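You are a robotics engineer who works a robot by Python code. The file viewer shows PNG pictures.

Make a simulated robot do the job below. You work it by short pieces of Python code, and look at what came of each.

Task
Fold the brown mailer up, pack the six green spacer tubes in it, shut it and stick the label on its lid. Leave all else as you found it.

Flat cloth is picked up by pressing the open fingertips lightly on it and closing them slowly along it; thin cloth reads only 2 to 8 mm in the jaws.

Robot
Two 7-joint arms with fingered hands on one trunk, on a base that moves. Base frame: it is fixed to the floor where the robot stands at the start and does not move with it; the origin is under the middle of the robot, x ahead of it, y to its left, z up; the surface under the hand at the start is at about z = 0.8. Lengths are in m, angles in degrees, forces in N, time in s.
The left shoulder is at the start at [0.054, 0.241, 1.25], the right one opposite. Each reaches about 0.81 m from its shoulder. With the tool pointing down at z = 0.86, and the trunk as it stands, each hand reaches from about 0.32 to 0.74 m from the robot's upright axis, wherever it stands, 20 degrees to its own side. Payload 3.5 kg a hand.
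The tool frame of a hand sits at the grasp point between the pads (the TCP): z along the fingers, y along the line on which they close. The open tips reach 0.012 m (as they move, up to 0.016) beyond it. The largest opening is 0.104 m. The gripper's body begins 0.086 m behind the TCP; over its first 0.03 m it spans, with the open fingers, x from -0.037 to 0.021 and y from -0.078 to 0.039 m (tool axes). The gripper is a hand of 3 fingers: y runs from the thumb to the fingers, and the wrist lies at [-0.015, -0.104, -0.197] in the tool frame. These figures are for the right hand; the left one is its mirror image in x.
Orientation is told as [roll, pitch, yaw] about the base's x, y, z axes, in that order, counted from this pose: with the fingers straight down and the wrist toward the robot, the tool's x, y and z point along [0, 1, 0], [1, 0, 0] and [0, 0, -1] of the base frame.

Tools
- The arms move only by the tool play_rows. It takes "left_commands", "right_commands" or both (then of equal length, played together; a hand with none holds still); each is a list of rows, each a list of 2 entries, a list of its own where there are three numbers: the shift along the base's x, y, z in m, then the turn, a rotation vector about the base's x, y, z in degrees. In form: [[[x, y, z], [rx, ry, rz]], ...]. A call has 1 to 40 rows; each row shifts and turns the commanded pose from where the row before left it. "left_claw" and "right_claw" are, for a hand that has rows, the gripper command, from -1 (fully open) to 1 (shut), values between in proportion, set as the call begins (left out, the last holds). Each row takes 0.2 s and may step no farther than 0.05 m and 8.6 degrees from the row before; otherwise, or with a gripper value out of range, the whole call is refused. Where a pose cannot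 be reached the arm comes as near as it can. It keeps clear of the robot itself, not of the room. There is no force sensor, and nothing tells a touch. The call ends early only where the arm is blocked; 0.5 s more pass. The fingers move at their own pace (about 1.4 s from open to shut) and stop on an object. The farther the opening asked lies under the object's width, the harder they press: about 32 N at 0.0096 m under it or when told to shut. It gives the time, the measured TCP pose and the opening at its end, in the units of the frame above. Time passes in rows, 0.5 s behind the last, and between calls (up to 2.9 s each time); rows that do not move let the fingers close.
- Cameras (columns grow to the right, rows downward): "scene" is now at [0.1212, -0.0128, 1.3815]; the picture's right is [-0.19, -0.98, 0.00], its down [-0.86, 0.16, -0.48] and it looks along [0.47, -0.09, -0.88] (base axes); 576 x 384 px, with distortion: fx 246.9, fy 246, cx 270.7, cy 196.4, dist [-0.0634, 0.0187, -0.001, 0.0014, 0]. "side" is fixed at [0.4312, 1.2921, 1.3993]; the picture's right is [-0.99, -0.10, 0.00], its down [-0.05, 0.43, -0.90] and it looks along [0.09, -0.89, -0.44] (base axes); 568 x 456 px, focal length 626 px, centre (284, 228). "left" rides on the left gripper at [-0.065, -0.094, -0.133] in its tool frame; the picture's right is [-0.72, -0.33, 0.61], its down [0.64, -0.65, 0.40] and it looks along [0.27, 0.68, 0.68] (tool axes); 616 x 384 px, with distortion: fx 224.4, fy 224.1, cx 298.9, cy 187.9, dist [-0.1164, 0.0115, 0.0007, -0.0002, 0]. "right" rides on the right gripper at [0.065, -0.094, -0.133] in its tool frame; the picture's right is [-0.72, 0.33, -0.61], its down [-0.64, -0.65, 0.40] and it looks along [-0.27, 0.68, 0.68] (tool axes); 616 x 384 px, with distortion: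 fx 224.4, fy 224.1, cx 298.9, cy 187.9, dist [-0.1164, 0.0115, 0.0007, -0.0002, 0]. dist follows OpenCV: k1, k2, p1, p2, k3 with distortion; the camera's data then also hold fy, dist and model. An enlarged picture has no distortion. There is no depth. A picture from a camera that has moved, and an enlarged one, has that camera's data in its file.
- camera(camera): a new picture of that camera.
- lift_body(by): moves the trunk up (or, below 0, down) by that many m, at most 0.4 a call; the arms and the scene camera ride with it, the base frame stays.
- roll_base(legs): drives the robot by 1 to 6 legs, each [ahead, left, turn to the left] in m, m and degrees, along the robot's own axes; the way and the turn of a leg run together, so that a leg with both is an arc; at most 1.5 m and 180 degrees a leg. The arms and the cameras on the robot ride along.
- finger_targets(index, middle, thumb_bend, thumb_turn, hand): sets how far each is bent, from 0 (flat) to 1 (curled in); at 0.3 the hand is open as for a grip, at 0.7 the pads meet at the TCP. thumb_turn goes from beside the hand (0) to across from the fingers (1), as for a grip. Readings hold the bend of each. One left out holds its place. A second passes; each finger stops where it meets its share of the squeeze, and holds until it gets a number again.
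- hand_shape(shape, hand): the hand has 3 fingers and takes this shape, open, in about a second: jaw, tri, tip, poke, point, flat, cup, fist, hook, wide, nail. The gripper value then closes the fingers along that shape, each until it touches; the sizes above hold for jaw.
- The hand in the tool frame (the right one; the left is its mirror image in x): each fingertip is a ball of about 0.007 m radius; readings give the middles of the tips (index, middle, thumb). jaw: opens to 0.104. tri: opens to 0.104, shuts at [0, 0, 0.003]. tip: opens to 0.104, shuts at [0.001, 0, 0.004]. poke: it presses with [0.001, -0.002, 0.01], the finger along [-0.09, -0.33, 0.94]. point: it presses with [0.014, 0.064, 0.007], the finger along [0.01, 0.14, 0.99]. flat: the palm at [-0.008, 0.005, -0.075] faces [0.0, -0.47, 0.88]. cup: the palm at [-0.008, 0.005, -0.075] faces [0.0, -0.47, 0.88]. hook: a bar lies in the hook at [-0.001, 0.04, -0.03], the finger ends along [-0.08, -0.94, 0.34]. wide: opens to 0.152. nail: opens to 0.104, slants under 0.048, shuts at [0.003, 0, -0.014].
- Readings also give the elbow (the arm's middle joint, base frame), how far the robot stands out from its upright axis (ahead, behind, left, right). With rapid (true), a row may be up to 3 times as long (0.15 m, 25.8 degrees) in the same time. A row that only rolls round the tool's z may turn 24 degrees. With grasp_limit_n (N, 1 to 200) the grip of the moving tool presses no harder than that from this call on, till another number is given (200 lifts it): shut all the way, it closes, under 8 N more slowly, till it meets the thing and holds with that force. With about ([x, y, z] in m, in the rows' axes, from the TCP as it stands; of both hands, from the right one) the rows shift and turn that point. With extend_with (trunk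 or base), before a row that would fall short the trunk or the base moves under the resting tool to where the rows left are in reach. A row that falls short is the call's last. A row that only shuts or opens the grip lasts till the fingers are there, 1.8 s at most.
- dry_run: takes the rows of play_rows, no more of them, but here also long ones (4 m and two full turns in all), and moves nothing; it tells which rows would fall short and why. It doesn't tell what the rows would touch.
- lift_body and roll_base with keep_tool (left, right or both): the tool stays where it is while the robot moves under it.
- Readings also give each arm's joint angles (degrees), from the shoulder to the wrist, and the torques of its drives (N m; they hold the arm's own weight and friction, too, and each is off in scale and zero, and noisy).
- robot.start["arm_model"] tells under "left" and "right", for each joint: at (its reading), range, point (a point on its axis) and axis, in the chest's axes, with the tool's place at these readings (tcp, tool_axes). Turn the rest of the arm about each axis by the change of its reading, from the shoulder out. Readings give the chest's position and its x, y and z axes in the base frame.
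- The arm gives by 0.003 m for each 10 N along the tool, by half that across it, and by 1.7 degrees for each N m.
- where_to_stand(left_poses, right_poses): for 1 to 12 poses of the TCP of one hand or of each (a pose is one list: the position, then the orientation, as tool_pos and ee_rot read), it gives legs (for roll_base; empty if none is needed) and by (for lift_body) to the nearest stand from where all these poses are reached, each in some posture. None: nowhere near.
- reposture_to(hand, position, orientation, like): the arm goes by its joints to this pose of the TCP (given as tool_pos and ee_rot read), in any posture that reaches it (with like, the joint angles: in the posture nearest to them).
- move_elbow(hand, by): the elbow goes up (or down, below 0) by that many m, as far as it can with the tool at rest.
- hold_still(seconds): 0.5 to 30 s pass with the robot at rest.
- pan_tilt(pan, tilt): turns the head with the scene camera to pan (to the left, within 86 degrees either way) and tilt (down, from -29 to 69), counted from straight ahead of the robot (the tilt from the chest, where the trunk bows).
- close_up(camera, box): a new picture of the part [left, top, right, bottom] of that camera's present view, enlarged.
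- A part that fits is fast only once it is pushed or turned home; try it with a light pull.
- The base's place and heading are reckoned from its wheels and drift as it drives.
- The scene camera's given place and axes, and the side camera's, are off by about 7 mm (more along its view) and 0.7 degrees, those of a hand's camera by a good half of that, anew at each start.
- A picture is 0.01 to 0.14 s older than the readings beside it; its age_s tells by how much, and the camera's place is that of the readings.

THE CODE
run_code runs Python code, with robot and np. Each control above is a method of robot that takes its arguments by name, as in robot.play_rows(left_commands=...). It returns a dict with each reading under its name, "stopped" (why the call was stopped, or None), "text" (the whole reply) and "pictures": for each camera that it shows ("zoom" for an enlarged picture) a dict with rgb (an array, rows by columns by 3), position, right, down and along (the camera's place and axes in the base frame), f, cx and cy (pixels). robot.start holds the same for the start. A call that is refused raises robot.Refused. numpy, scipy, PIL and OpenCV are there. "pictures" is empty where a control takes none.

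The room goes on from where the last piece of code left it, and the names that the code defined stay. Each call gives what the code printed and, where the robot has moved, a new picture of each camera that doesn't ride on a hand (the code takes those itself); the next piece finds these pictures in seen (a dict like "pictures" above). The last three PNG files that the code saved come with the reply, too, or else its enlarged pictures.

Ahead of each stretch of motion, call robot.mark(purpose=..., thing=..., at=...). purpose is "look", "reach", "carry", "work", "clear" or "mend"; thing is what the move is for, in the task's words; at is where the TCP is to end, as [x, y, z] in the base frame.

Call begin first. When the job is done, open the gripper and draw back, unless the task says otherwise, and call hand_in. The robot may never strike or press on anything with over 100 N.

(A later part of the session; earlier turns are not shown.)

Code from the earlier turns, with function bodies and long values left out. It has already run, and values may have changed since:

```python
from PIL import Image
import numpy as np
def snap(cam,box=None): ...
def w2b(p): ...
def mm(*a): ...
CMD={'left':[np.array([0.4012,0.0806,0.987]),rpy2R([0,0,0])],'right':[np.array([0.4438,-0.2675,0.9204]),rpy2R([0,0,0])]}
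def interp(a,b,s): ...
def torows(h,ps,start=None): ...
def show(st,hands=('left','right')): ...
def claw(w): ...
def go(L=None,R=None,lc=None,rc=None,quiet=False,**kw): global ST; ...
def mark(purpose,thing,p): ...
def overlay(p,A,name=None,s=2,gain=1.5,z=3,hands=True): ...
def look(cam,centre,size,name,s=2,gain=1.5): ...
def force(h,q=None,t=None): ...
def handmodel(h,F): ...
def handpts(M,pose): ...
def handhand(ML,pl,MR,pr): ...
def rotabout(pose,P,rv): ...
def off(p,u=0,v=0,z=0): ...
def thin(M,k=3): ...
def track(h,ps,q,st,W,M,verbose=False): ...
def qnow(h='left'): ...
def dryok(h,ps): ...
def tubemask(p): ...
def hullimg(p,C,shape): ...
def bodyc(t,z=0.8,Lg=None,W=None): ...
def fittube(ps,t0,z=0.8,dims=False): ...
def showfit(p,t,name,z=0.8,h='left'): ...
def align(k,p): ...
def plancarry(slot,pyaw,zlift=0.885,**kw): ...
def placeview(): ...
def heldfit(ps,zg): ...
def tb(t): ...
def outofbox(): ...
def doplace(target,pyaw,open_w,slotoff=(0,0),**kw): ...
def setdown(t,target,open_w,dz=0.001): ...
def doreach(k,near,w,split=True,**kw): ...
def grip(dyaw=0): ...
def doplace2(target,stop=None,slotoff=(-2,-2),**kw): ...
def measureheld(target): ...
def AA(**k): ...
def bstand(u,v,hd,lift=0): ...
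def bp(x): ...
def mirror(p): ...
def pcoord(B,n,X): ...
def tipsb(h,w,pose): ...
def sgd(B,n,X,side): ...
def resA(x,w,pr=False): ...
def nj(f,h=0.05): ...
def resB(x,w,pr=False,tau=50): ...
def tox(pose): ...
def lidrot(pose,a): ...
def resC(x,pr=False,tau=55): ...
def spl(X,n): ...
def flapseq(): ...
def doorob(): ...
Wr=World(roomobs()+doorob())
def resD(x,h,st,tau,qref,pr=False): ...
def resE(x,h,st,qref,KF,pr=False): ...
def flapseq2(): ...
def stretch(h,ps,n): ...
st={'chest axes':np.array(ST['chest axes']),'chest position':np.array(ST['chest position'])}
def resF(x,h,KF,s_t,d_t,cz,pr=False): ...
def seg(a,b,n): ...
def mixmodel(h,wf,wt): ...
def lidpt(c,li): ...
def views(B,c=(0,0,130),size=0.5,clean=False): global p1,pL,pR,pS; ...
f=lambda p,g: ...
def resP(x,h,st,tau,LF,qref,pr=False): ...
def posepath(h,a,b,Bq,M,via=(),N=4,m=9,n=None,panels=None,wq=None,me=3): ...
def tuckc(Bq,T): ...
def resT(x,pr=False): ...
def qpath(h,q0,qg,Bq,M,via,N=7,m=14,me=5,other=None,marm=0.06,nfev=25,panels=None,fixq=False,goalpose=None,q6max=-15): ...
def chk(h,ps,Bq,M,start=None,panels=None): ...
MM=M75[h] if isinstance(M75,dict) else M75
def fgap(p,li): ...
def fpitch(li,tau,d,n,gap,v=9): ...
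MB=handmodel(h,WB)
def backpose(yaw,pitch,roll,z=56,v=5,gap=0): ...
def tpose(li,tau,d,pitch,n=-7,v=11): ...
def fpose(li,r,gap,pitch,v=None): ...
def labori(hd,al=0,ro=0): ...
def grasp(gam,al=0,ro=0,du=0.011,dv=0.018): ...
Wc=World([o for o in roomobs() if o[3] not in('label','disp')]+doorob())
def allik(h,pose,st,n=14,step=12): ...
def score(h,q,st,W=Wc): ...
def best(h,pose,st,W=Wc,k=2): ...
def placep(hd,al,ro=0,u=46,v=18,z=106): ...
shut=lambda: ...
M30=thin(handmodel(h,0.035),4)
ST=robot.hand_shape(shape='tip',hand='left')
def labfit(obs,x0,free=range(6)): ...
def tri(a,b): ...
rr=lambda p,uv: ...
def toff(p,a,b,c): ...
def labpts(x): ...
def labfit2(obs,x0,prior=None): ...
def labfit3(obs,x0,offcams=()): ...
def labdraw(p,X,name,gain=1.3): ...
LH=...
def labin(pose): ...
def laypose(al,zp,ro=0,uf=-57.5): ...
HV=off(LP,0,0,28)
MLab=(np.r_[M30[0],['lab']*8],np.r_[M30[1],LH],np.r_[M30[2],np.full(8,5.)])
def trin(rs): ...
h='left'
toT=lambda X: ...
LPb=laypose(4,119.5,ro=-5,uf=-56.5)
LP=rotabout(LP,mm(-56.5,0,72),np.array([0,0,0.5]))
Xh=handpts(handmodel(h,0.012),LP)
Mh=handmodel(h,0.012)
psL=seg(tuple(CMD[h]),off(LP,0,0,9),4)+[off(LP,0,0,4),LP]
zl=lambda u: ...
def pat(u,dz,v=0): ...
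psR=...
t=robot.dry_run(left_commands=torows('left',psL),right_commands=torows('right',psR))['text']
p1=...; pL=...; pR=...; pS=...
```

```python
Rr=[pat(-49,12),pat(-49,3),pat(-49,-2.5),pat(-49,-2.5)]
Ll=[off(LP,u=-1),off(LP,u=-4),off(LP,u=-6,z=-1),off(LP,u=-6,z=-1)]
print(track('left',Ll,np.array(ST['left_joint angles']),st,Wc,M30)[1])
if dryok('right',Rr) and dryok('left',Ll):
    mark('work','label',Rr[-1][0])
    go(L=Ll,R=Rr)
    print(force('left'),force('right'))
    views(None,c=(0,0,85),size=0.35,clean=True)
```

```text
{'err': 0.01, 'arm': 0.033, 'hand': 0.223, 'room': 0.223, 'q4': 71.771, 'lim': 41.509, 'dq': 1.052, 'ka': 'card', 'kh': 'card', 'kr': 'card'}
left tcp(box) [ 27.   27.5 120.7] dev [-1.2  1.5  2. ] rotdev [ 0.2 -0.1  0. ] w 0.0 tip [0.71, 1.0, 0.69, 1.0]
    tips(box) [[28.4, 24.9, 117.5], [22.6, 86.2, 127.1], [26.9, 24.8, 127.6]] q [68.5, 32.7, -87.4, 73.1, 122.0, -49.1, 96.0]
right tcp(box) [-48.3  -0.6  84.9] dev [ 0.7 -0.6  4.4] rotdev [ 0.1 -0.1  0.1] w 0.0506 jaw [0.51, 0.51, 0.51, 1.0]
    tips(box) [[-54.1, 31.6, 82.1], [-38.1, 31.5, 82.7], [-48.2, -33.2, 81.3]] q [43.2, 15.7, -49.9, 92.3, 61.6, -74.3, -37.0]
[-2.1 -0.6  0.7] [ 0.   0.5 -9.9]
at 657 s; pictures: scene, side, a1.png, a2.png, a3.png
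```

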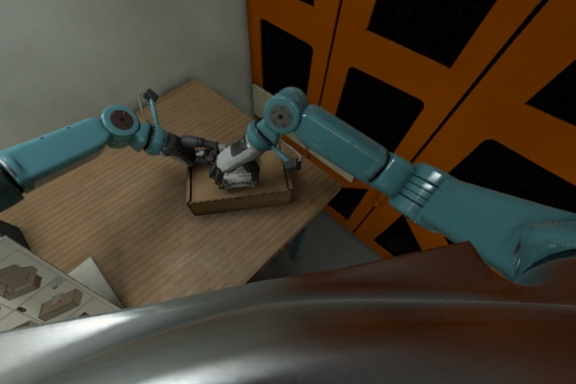

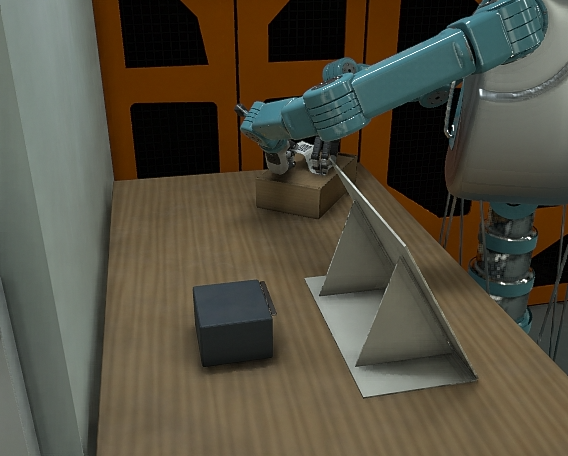

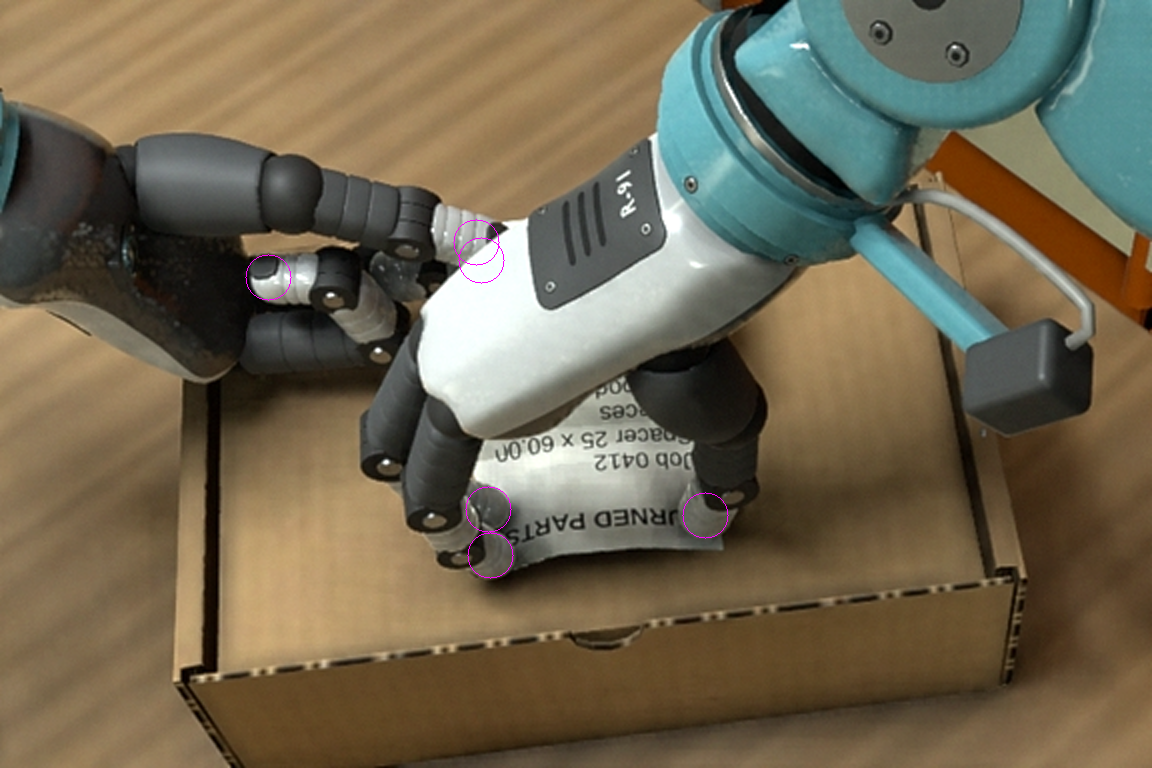

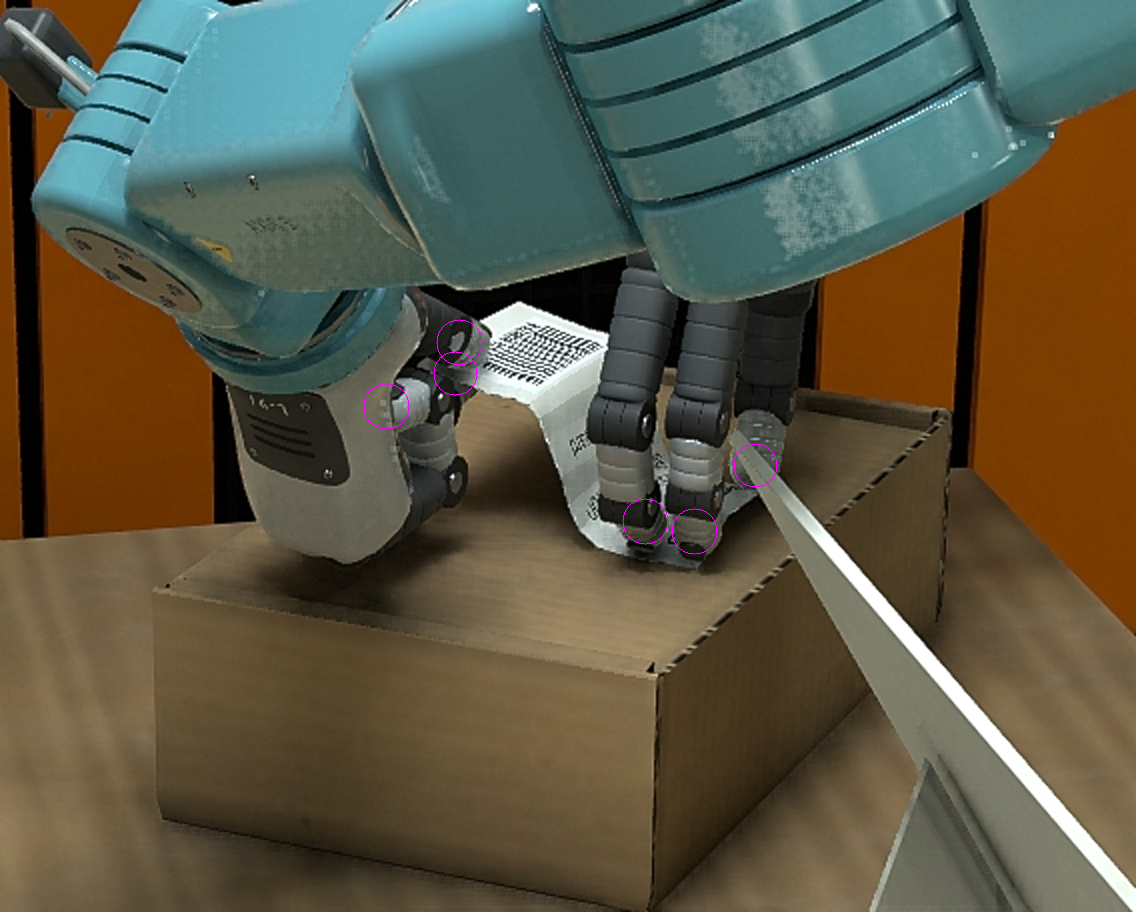

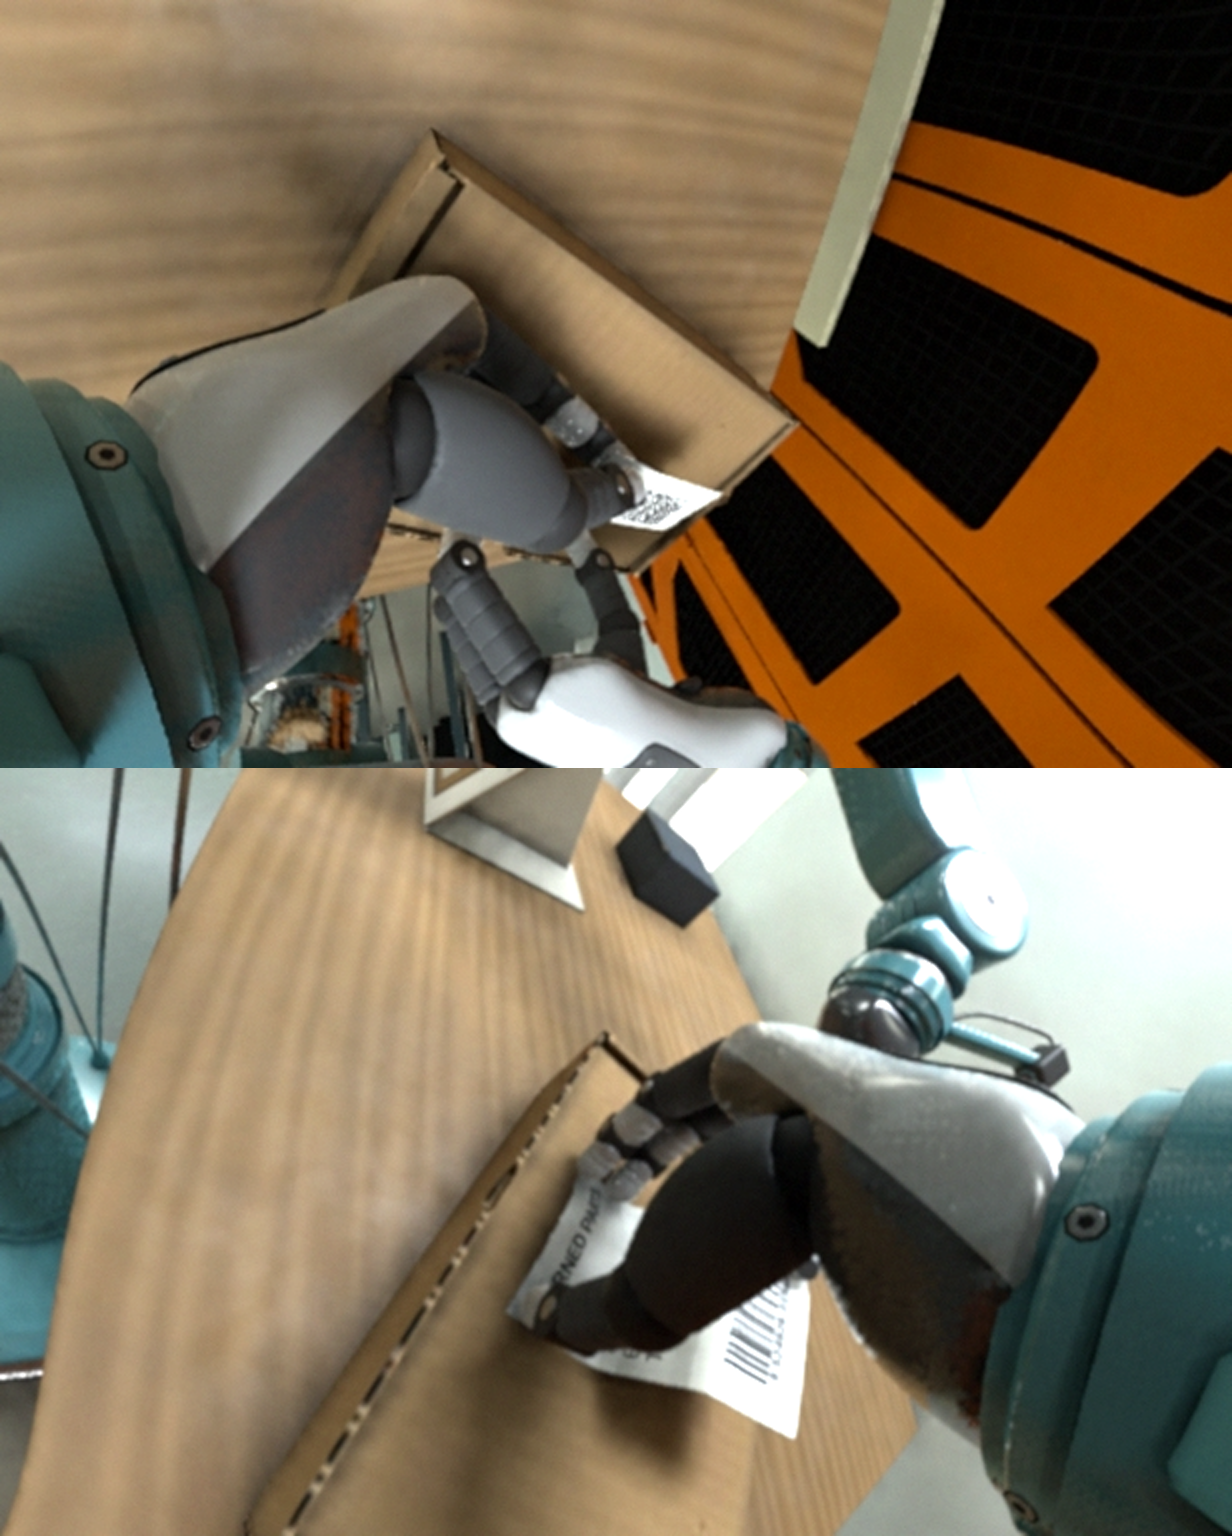

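```python
pa=look('scene',mm(-45,0,78),0.14,'a1.png',gain=2.0)
pb=look('right',mm(-45,0,78),0.14,'a2.png',gain=2.0)
pc=look('side',mm(-30,10,88),0.16,'a3.png',gain=1.8)
```

```text
at 657 s; pictures: a1.png, a2.png, a3.png
```

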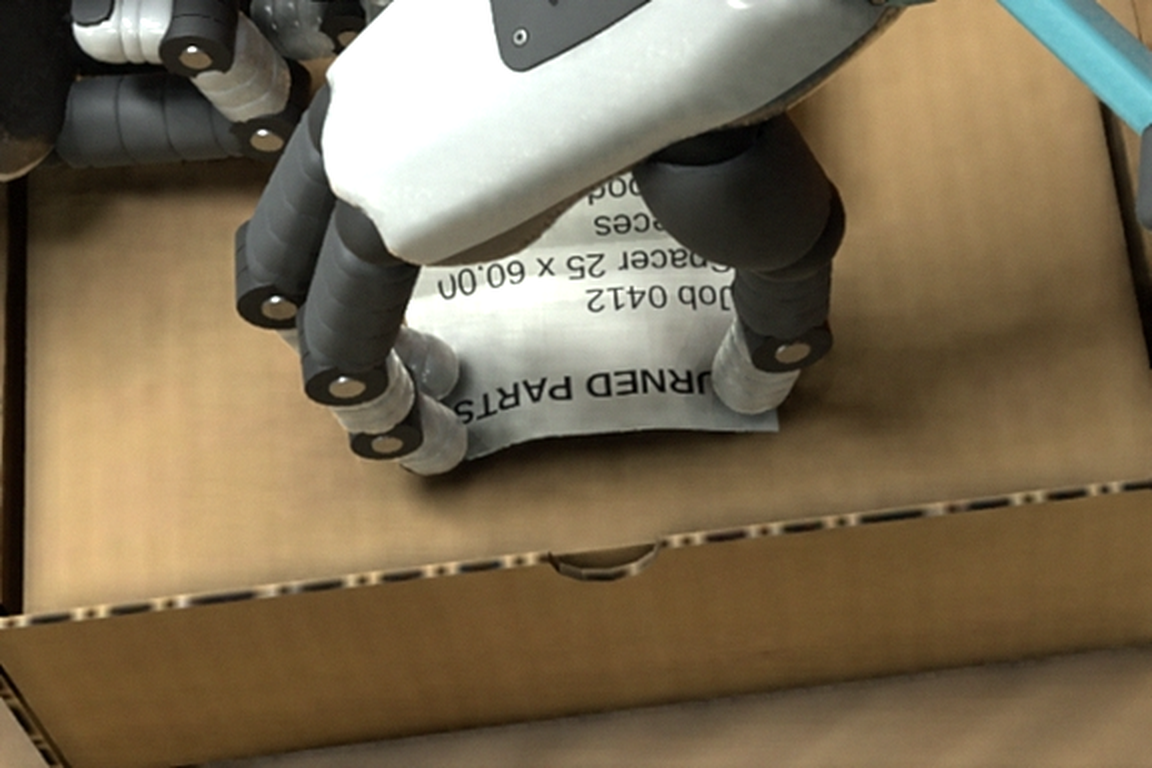

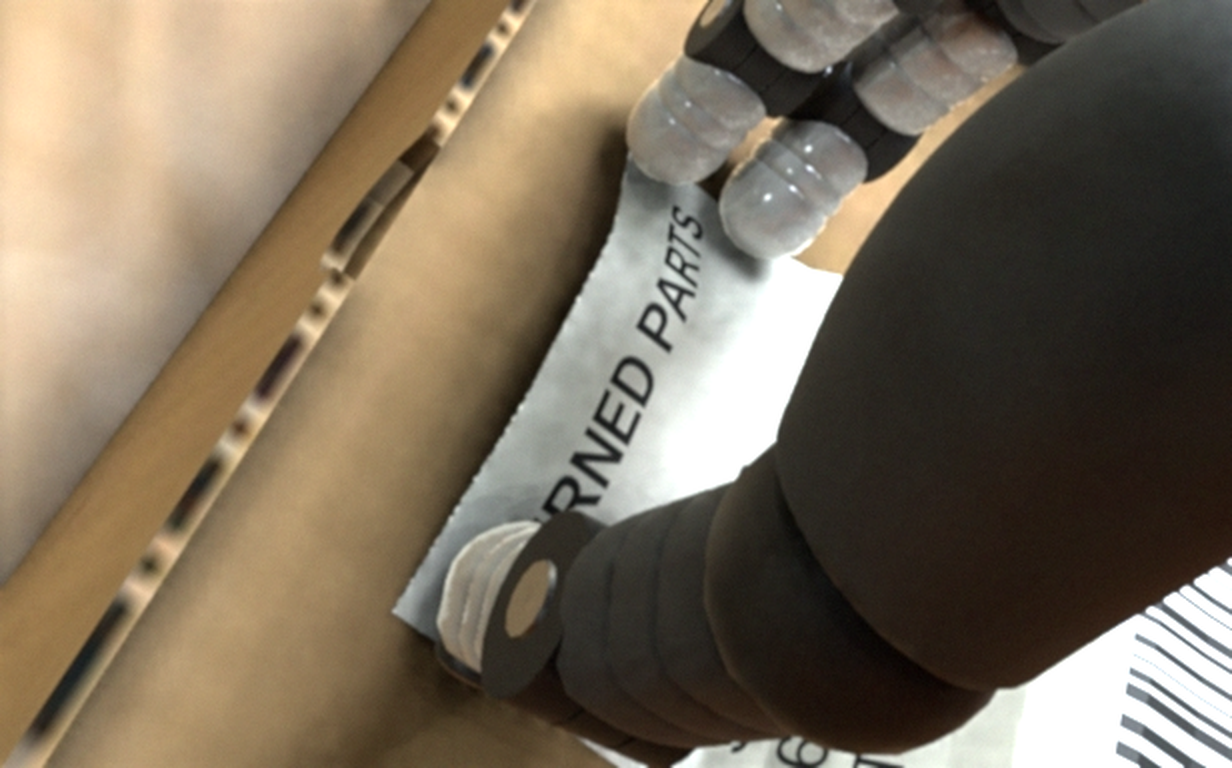

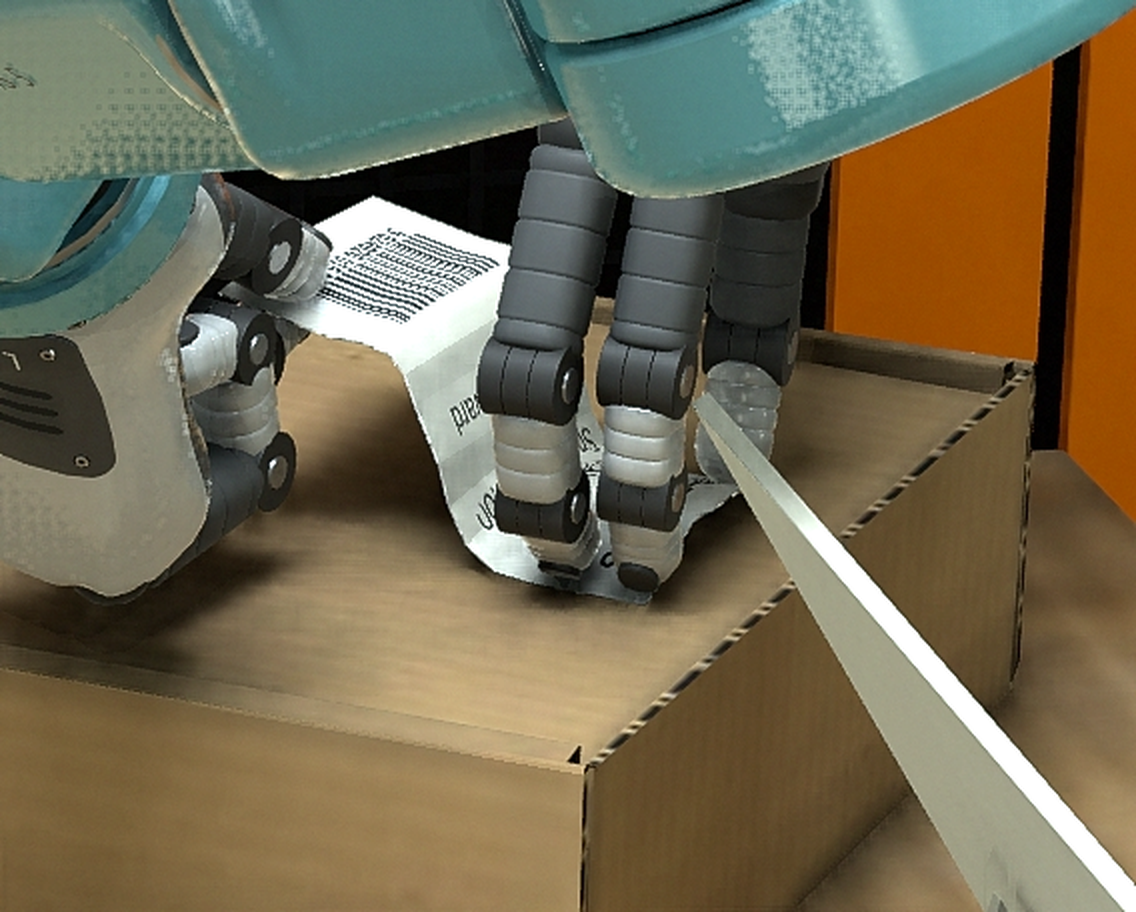

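```python
for n,a,b in [('cornerR',(777,430),(393,612)),('S',(464,411),(687,222)),('R2',(510,399),(678,272)),('P',(565,386),(655,327)),('D',(597,384),(633,383)),('E',(627,382),(615,420)),('N',(656,381),(593,458)),('R',(686,381),(570,497))]:
    X,e=trin([rr(pa,a),rr(pb,b)]); print(n,X.round(1),e,'above lid',round(X[2]-zl(X[0]),1))
for n,a in [('cornerL',(652,602))]:
    o,d=rr(pc,a); t=(0.8+0.073-o[2])/d[2]; print(n,(w2b(o+t*d)*1000).round(1))
```

```text
cornerR [-55.9 -36.9  73.1] [0.0, 0.0] above lid 1.3
S [-45.6  25.3  77.6] [0.0, 0.0] above lid 5.4
R2 [-45.2  15.8  79.9] [0.2, 0.2] above lid 7.7
P [-46.4   4.2  83.6] [0.2, 0.2] above lid 11.5
D [-44.8  -2.   80.7] [0.0, 0.0] above lid 8.5
E [-45.5  -8.1  81.4] [0.1, 0.1] above lid 9.3
N [-46.3 -13.9  81.7] [0.0, 0.0] above lid 9.6
R [-47.4 -19.9  82.4] [0.2, 0.2] above lid 10.3
cornerL [-58.6  36.2  73. ]
at 657 s; pictures: none, as the robot has not moved
```

```python
mark('work','label',CMD['right'][0])
go(R=[pat(-49,-2.0)],rc=claw(0.055))
print(force('left'),force('right'))
pa=look('scene',mm(-45,0,78),0.14,'a1.png',gain=2.0)
pb=look('right',mm(-45,0,78),0.14,'a2.png',gain=2.0)
pc=look('side',mm(-30,10,88),0.16,'a3.png',gain=1.8)
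```

```text
right tcp(box) [-48.2   1.   85. ] dev [0.8 1.  4. ] rotdev [ 0.  -0.2  0.1] w 0.0544 jaw [0.49, 0.48, 0.49, 1.0]
    tips(box) [[-54.6, 35.3, 81.9], [-37.4, 36.8, 81.1], [-48.4, -34.3, 81.5]] q [43.2, 15.7, -49.9, 92.3, 61.6, -74.2, -37.1]
[-3.2  0.7  1.4] [-1.4 -1.9 -9. ]
at 658 s; pictures: scene, side, a1.png, a2.png, a3.png
```

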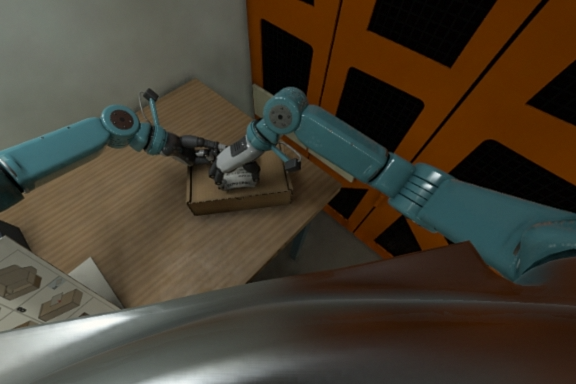

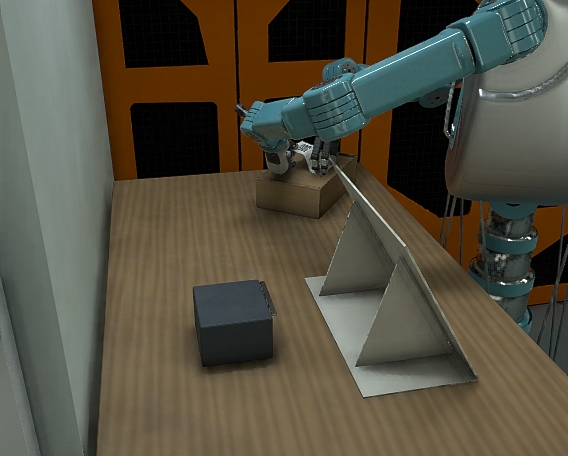

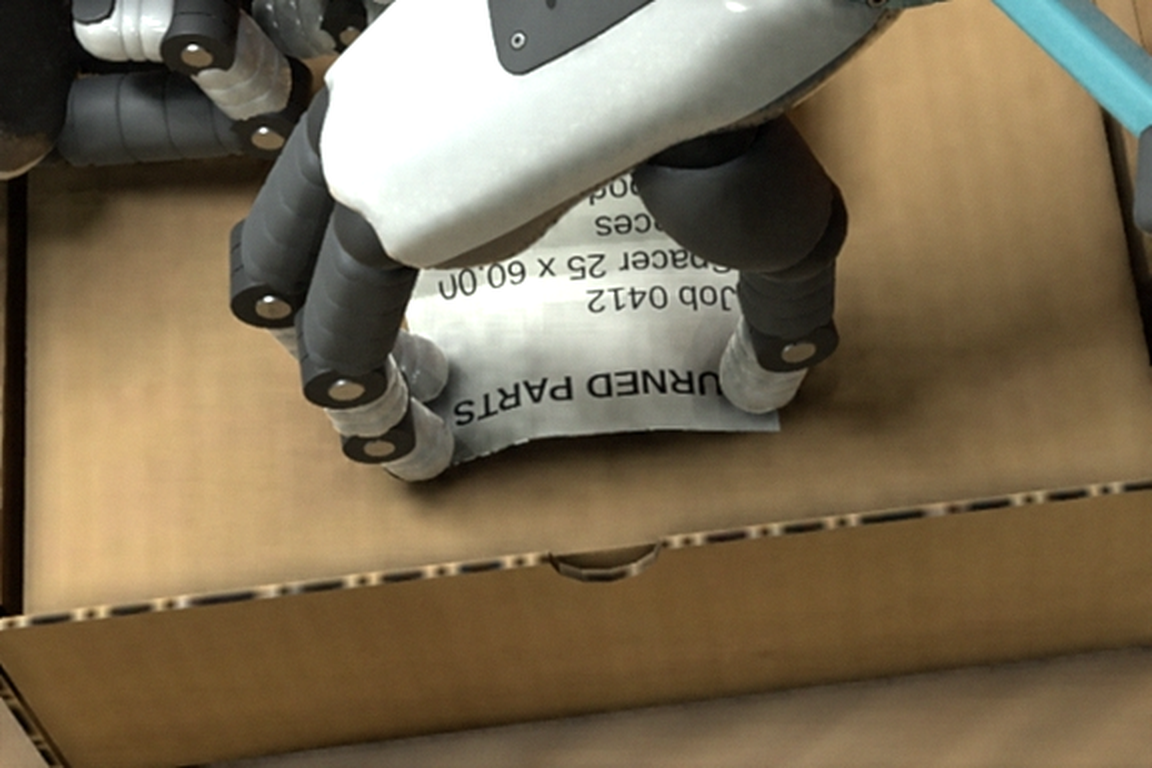

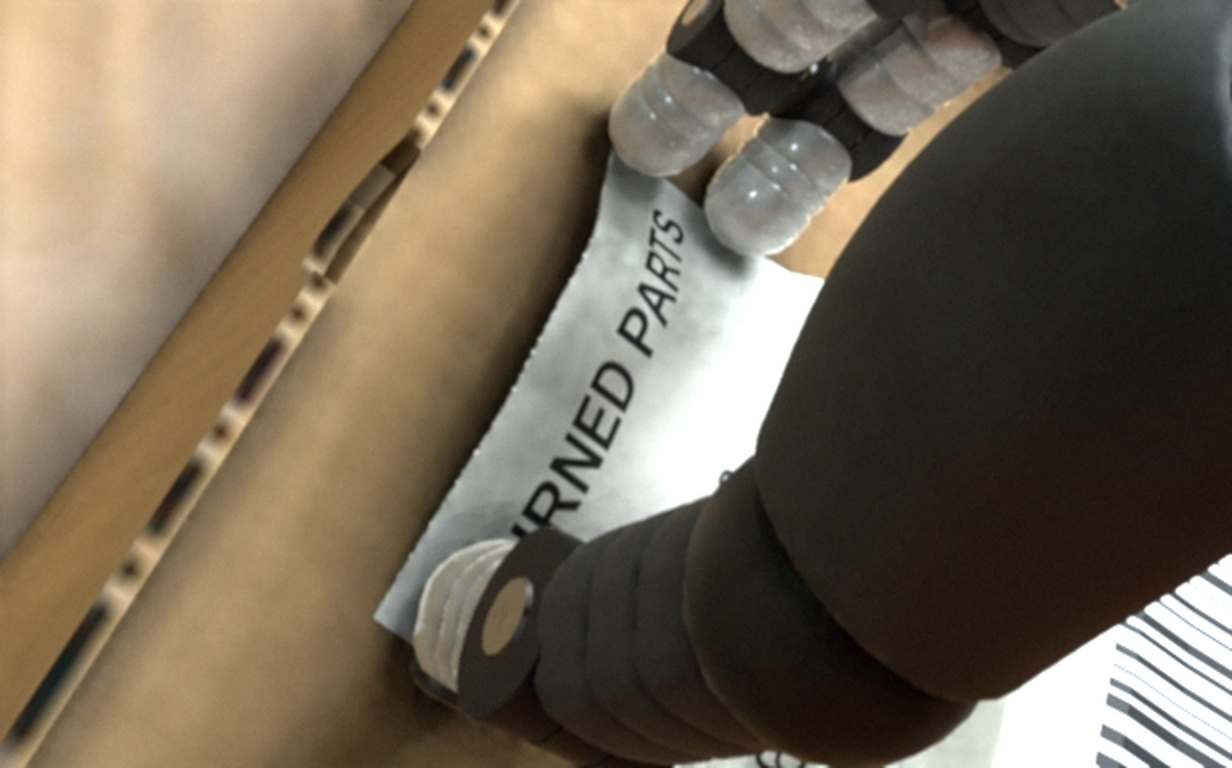

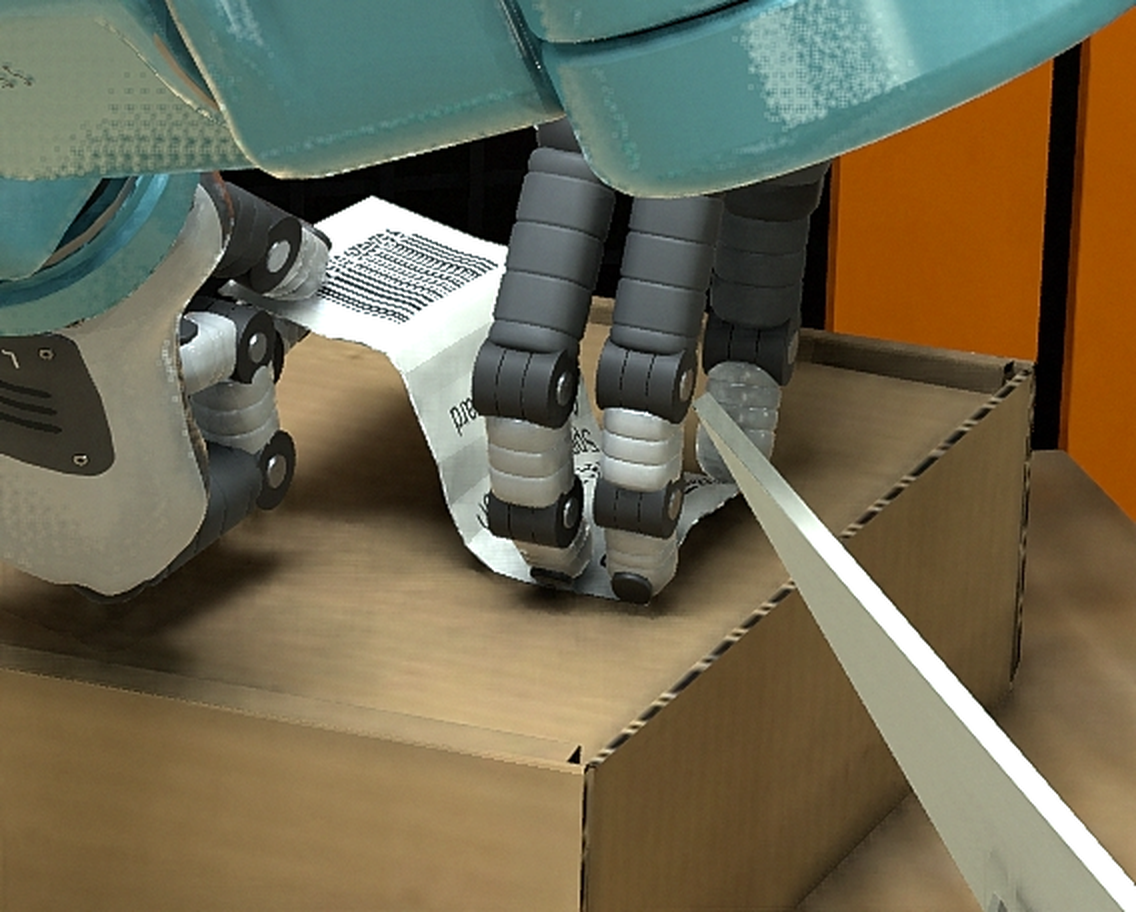

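```python
Rr=[pat(-48,13)]
mark('work','label',Rr[-1][0])
go(R=Rr)
print(force('left'),force('right'))
pa=look('scene',mm(-45,0,78),0.14,'a1.png',gain=2.0)
pb=look('right',mm(-45,0,78),0.14,'a2.png',gain=2.0)
pc=look('side',mm(-30,10,88),0.16,'a3.png',gain=1.8)
```

```text
right tcp(box) [-46.3   1.   96. ] dev [ 1.7  1.  -0.1] rotdev [-0.1  0.3  0.1] w 0.0562 jaw [0.49, 0.48, 0.48, 0.99]
    tips(box) [[-52.7, 35.2, 92.7], [-36.0, 36.8, 91.5], [-47.3, -35.8, 92.1]] q [44.2, 15.6, -49.5, 93.1, 62.1, -75.7, -35.8]
[-3.3  0.7  0.5] [-2.8 -2.1  0.2]
at 658 s; pictures: scene, side, a1.png, a2.png, a3.png
```

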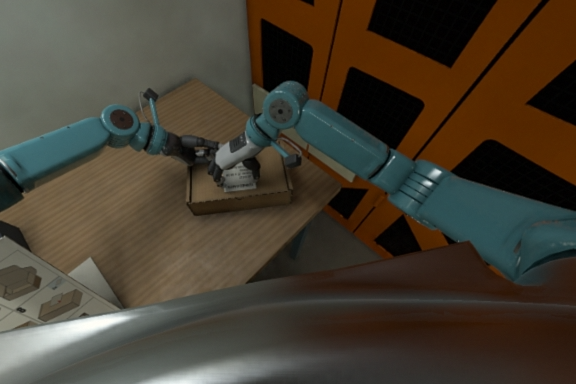

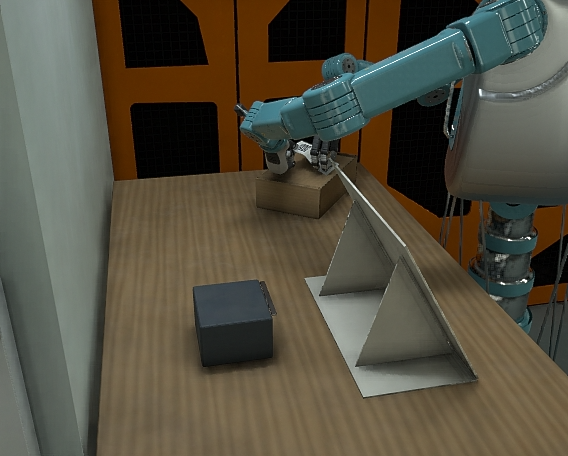

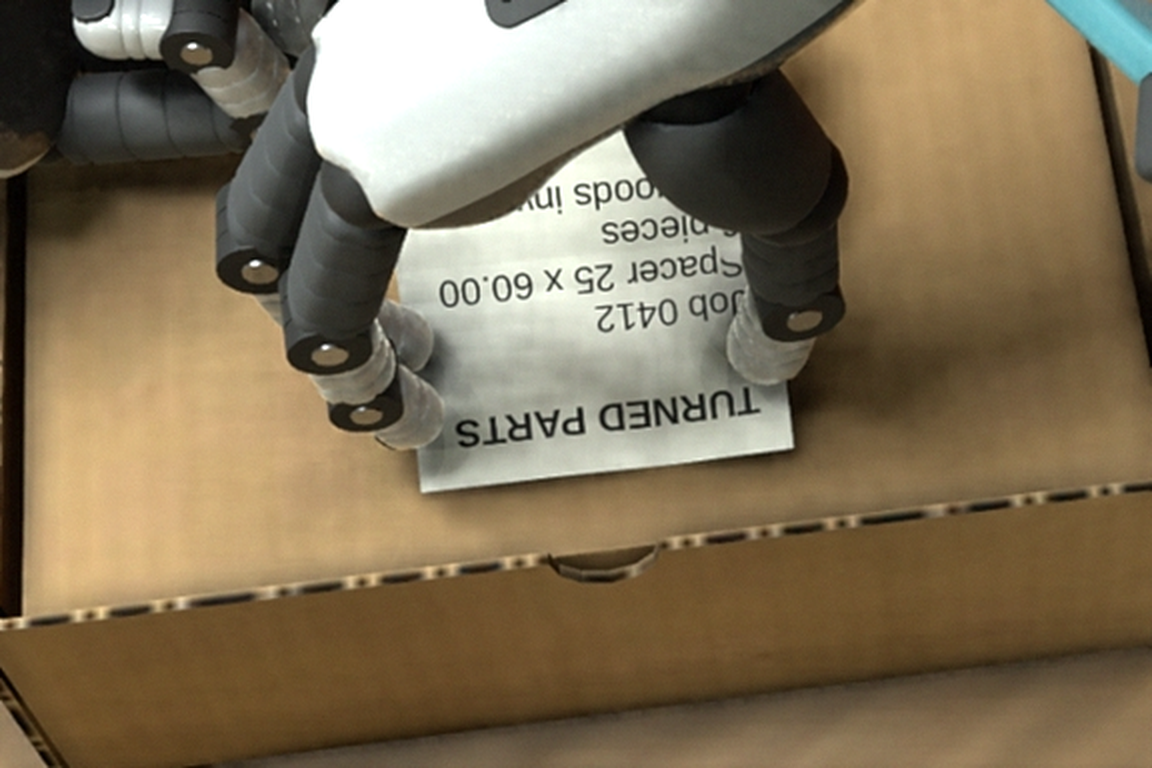

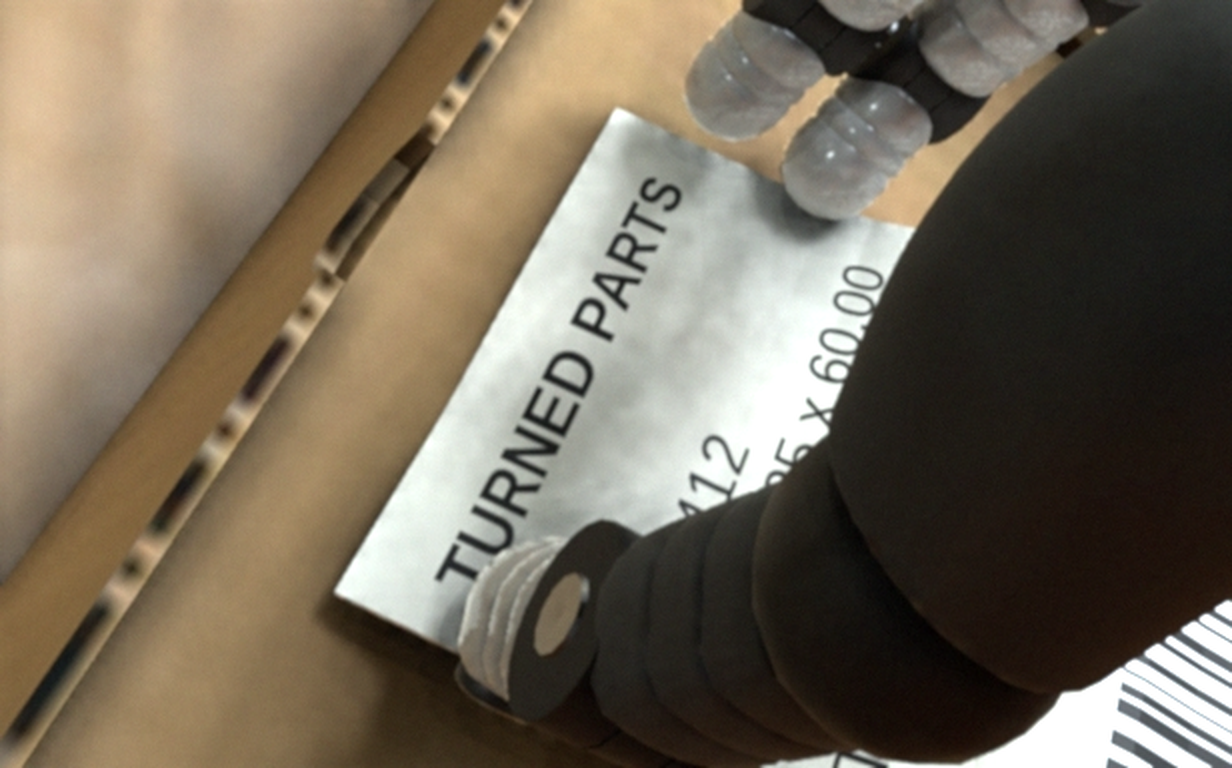

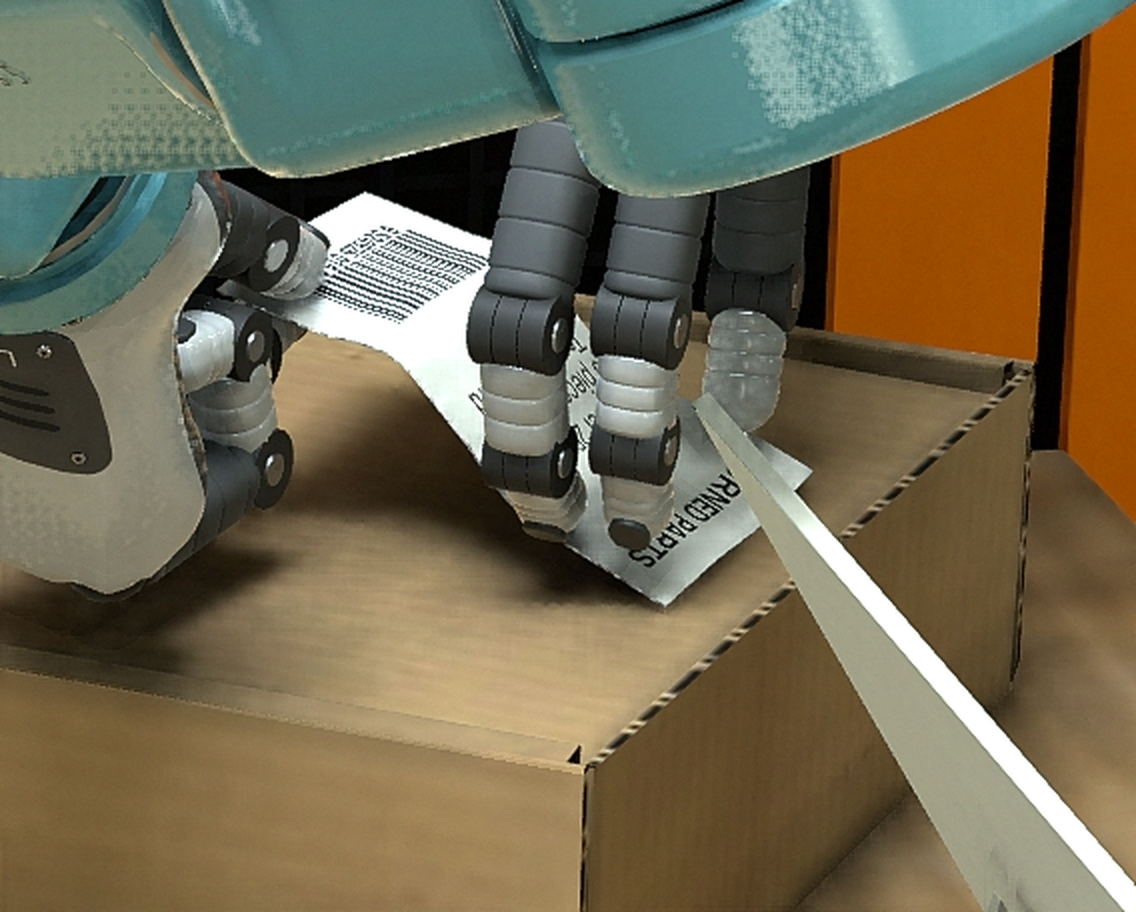

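```python
Rr=[pat(-47,14),pat(-46,14),pat(-45,12),pat(-44,6),pat(-44,0),pat(-44,-3.5),pat(-44,-3.5)]
if dryok('right',Rr):
    mark('work','label',Rr[-1][0])
    go(R=Rr,rc=claw(0.004))
    print(force('left'),force('right'))
    pa=look('scene',mm(-45,0,78),0.14,'a1.png',gain=2.0)
    pb=look('right',mm(-35,0,78),0.2,'a2.png',gain=2.0)
    pc=look('side',mm(-30,10,88),0.16,'a3.png',gain=1.8)
```

```text
right tcp(box) [-42.4  -0.6  84.6] dev [ 1.6 -0.6  4.9] rotdev [-0.  -0.   0.1] w 0.0398 jaw [0.71, 0.51, 0.51, 1.0]
    tips(box) [[-48.1, 6.0, 81.8], [-31.8, 30.8, 81.1], [-41.9, -35.4, 81.0]] q [43.7, 15.6, -49.6, 91.0, 62.2, -74.2, -37.9]
[-2.3  0.6  1.2] [-2.7  1.9 -8.7]
at 660 s; pictures: scene, side, a1.png, a2.png, a3.png
```

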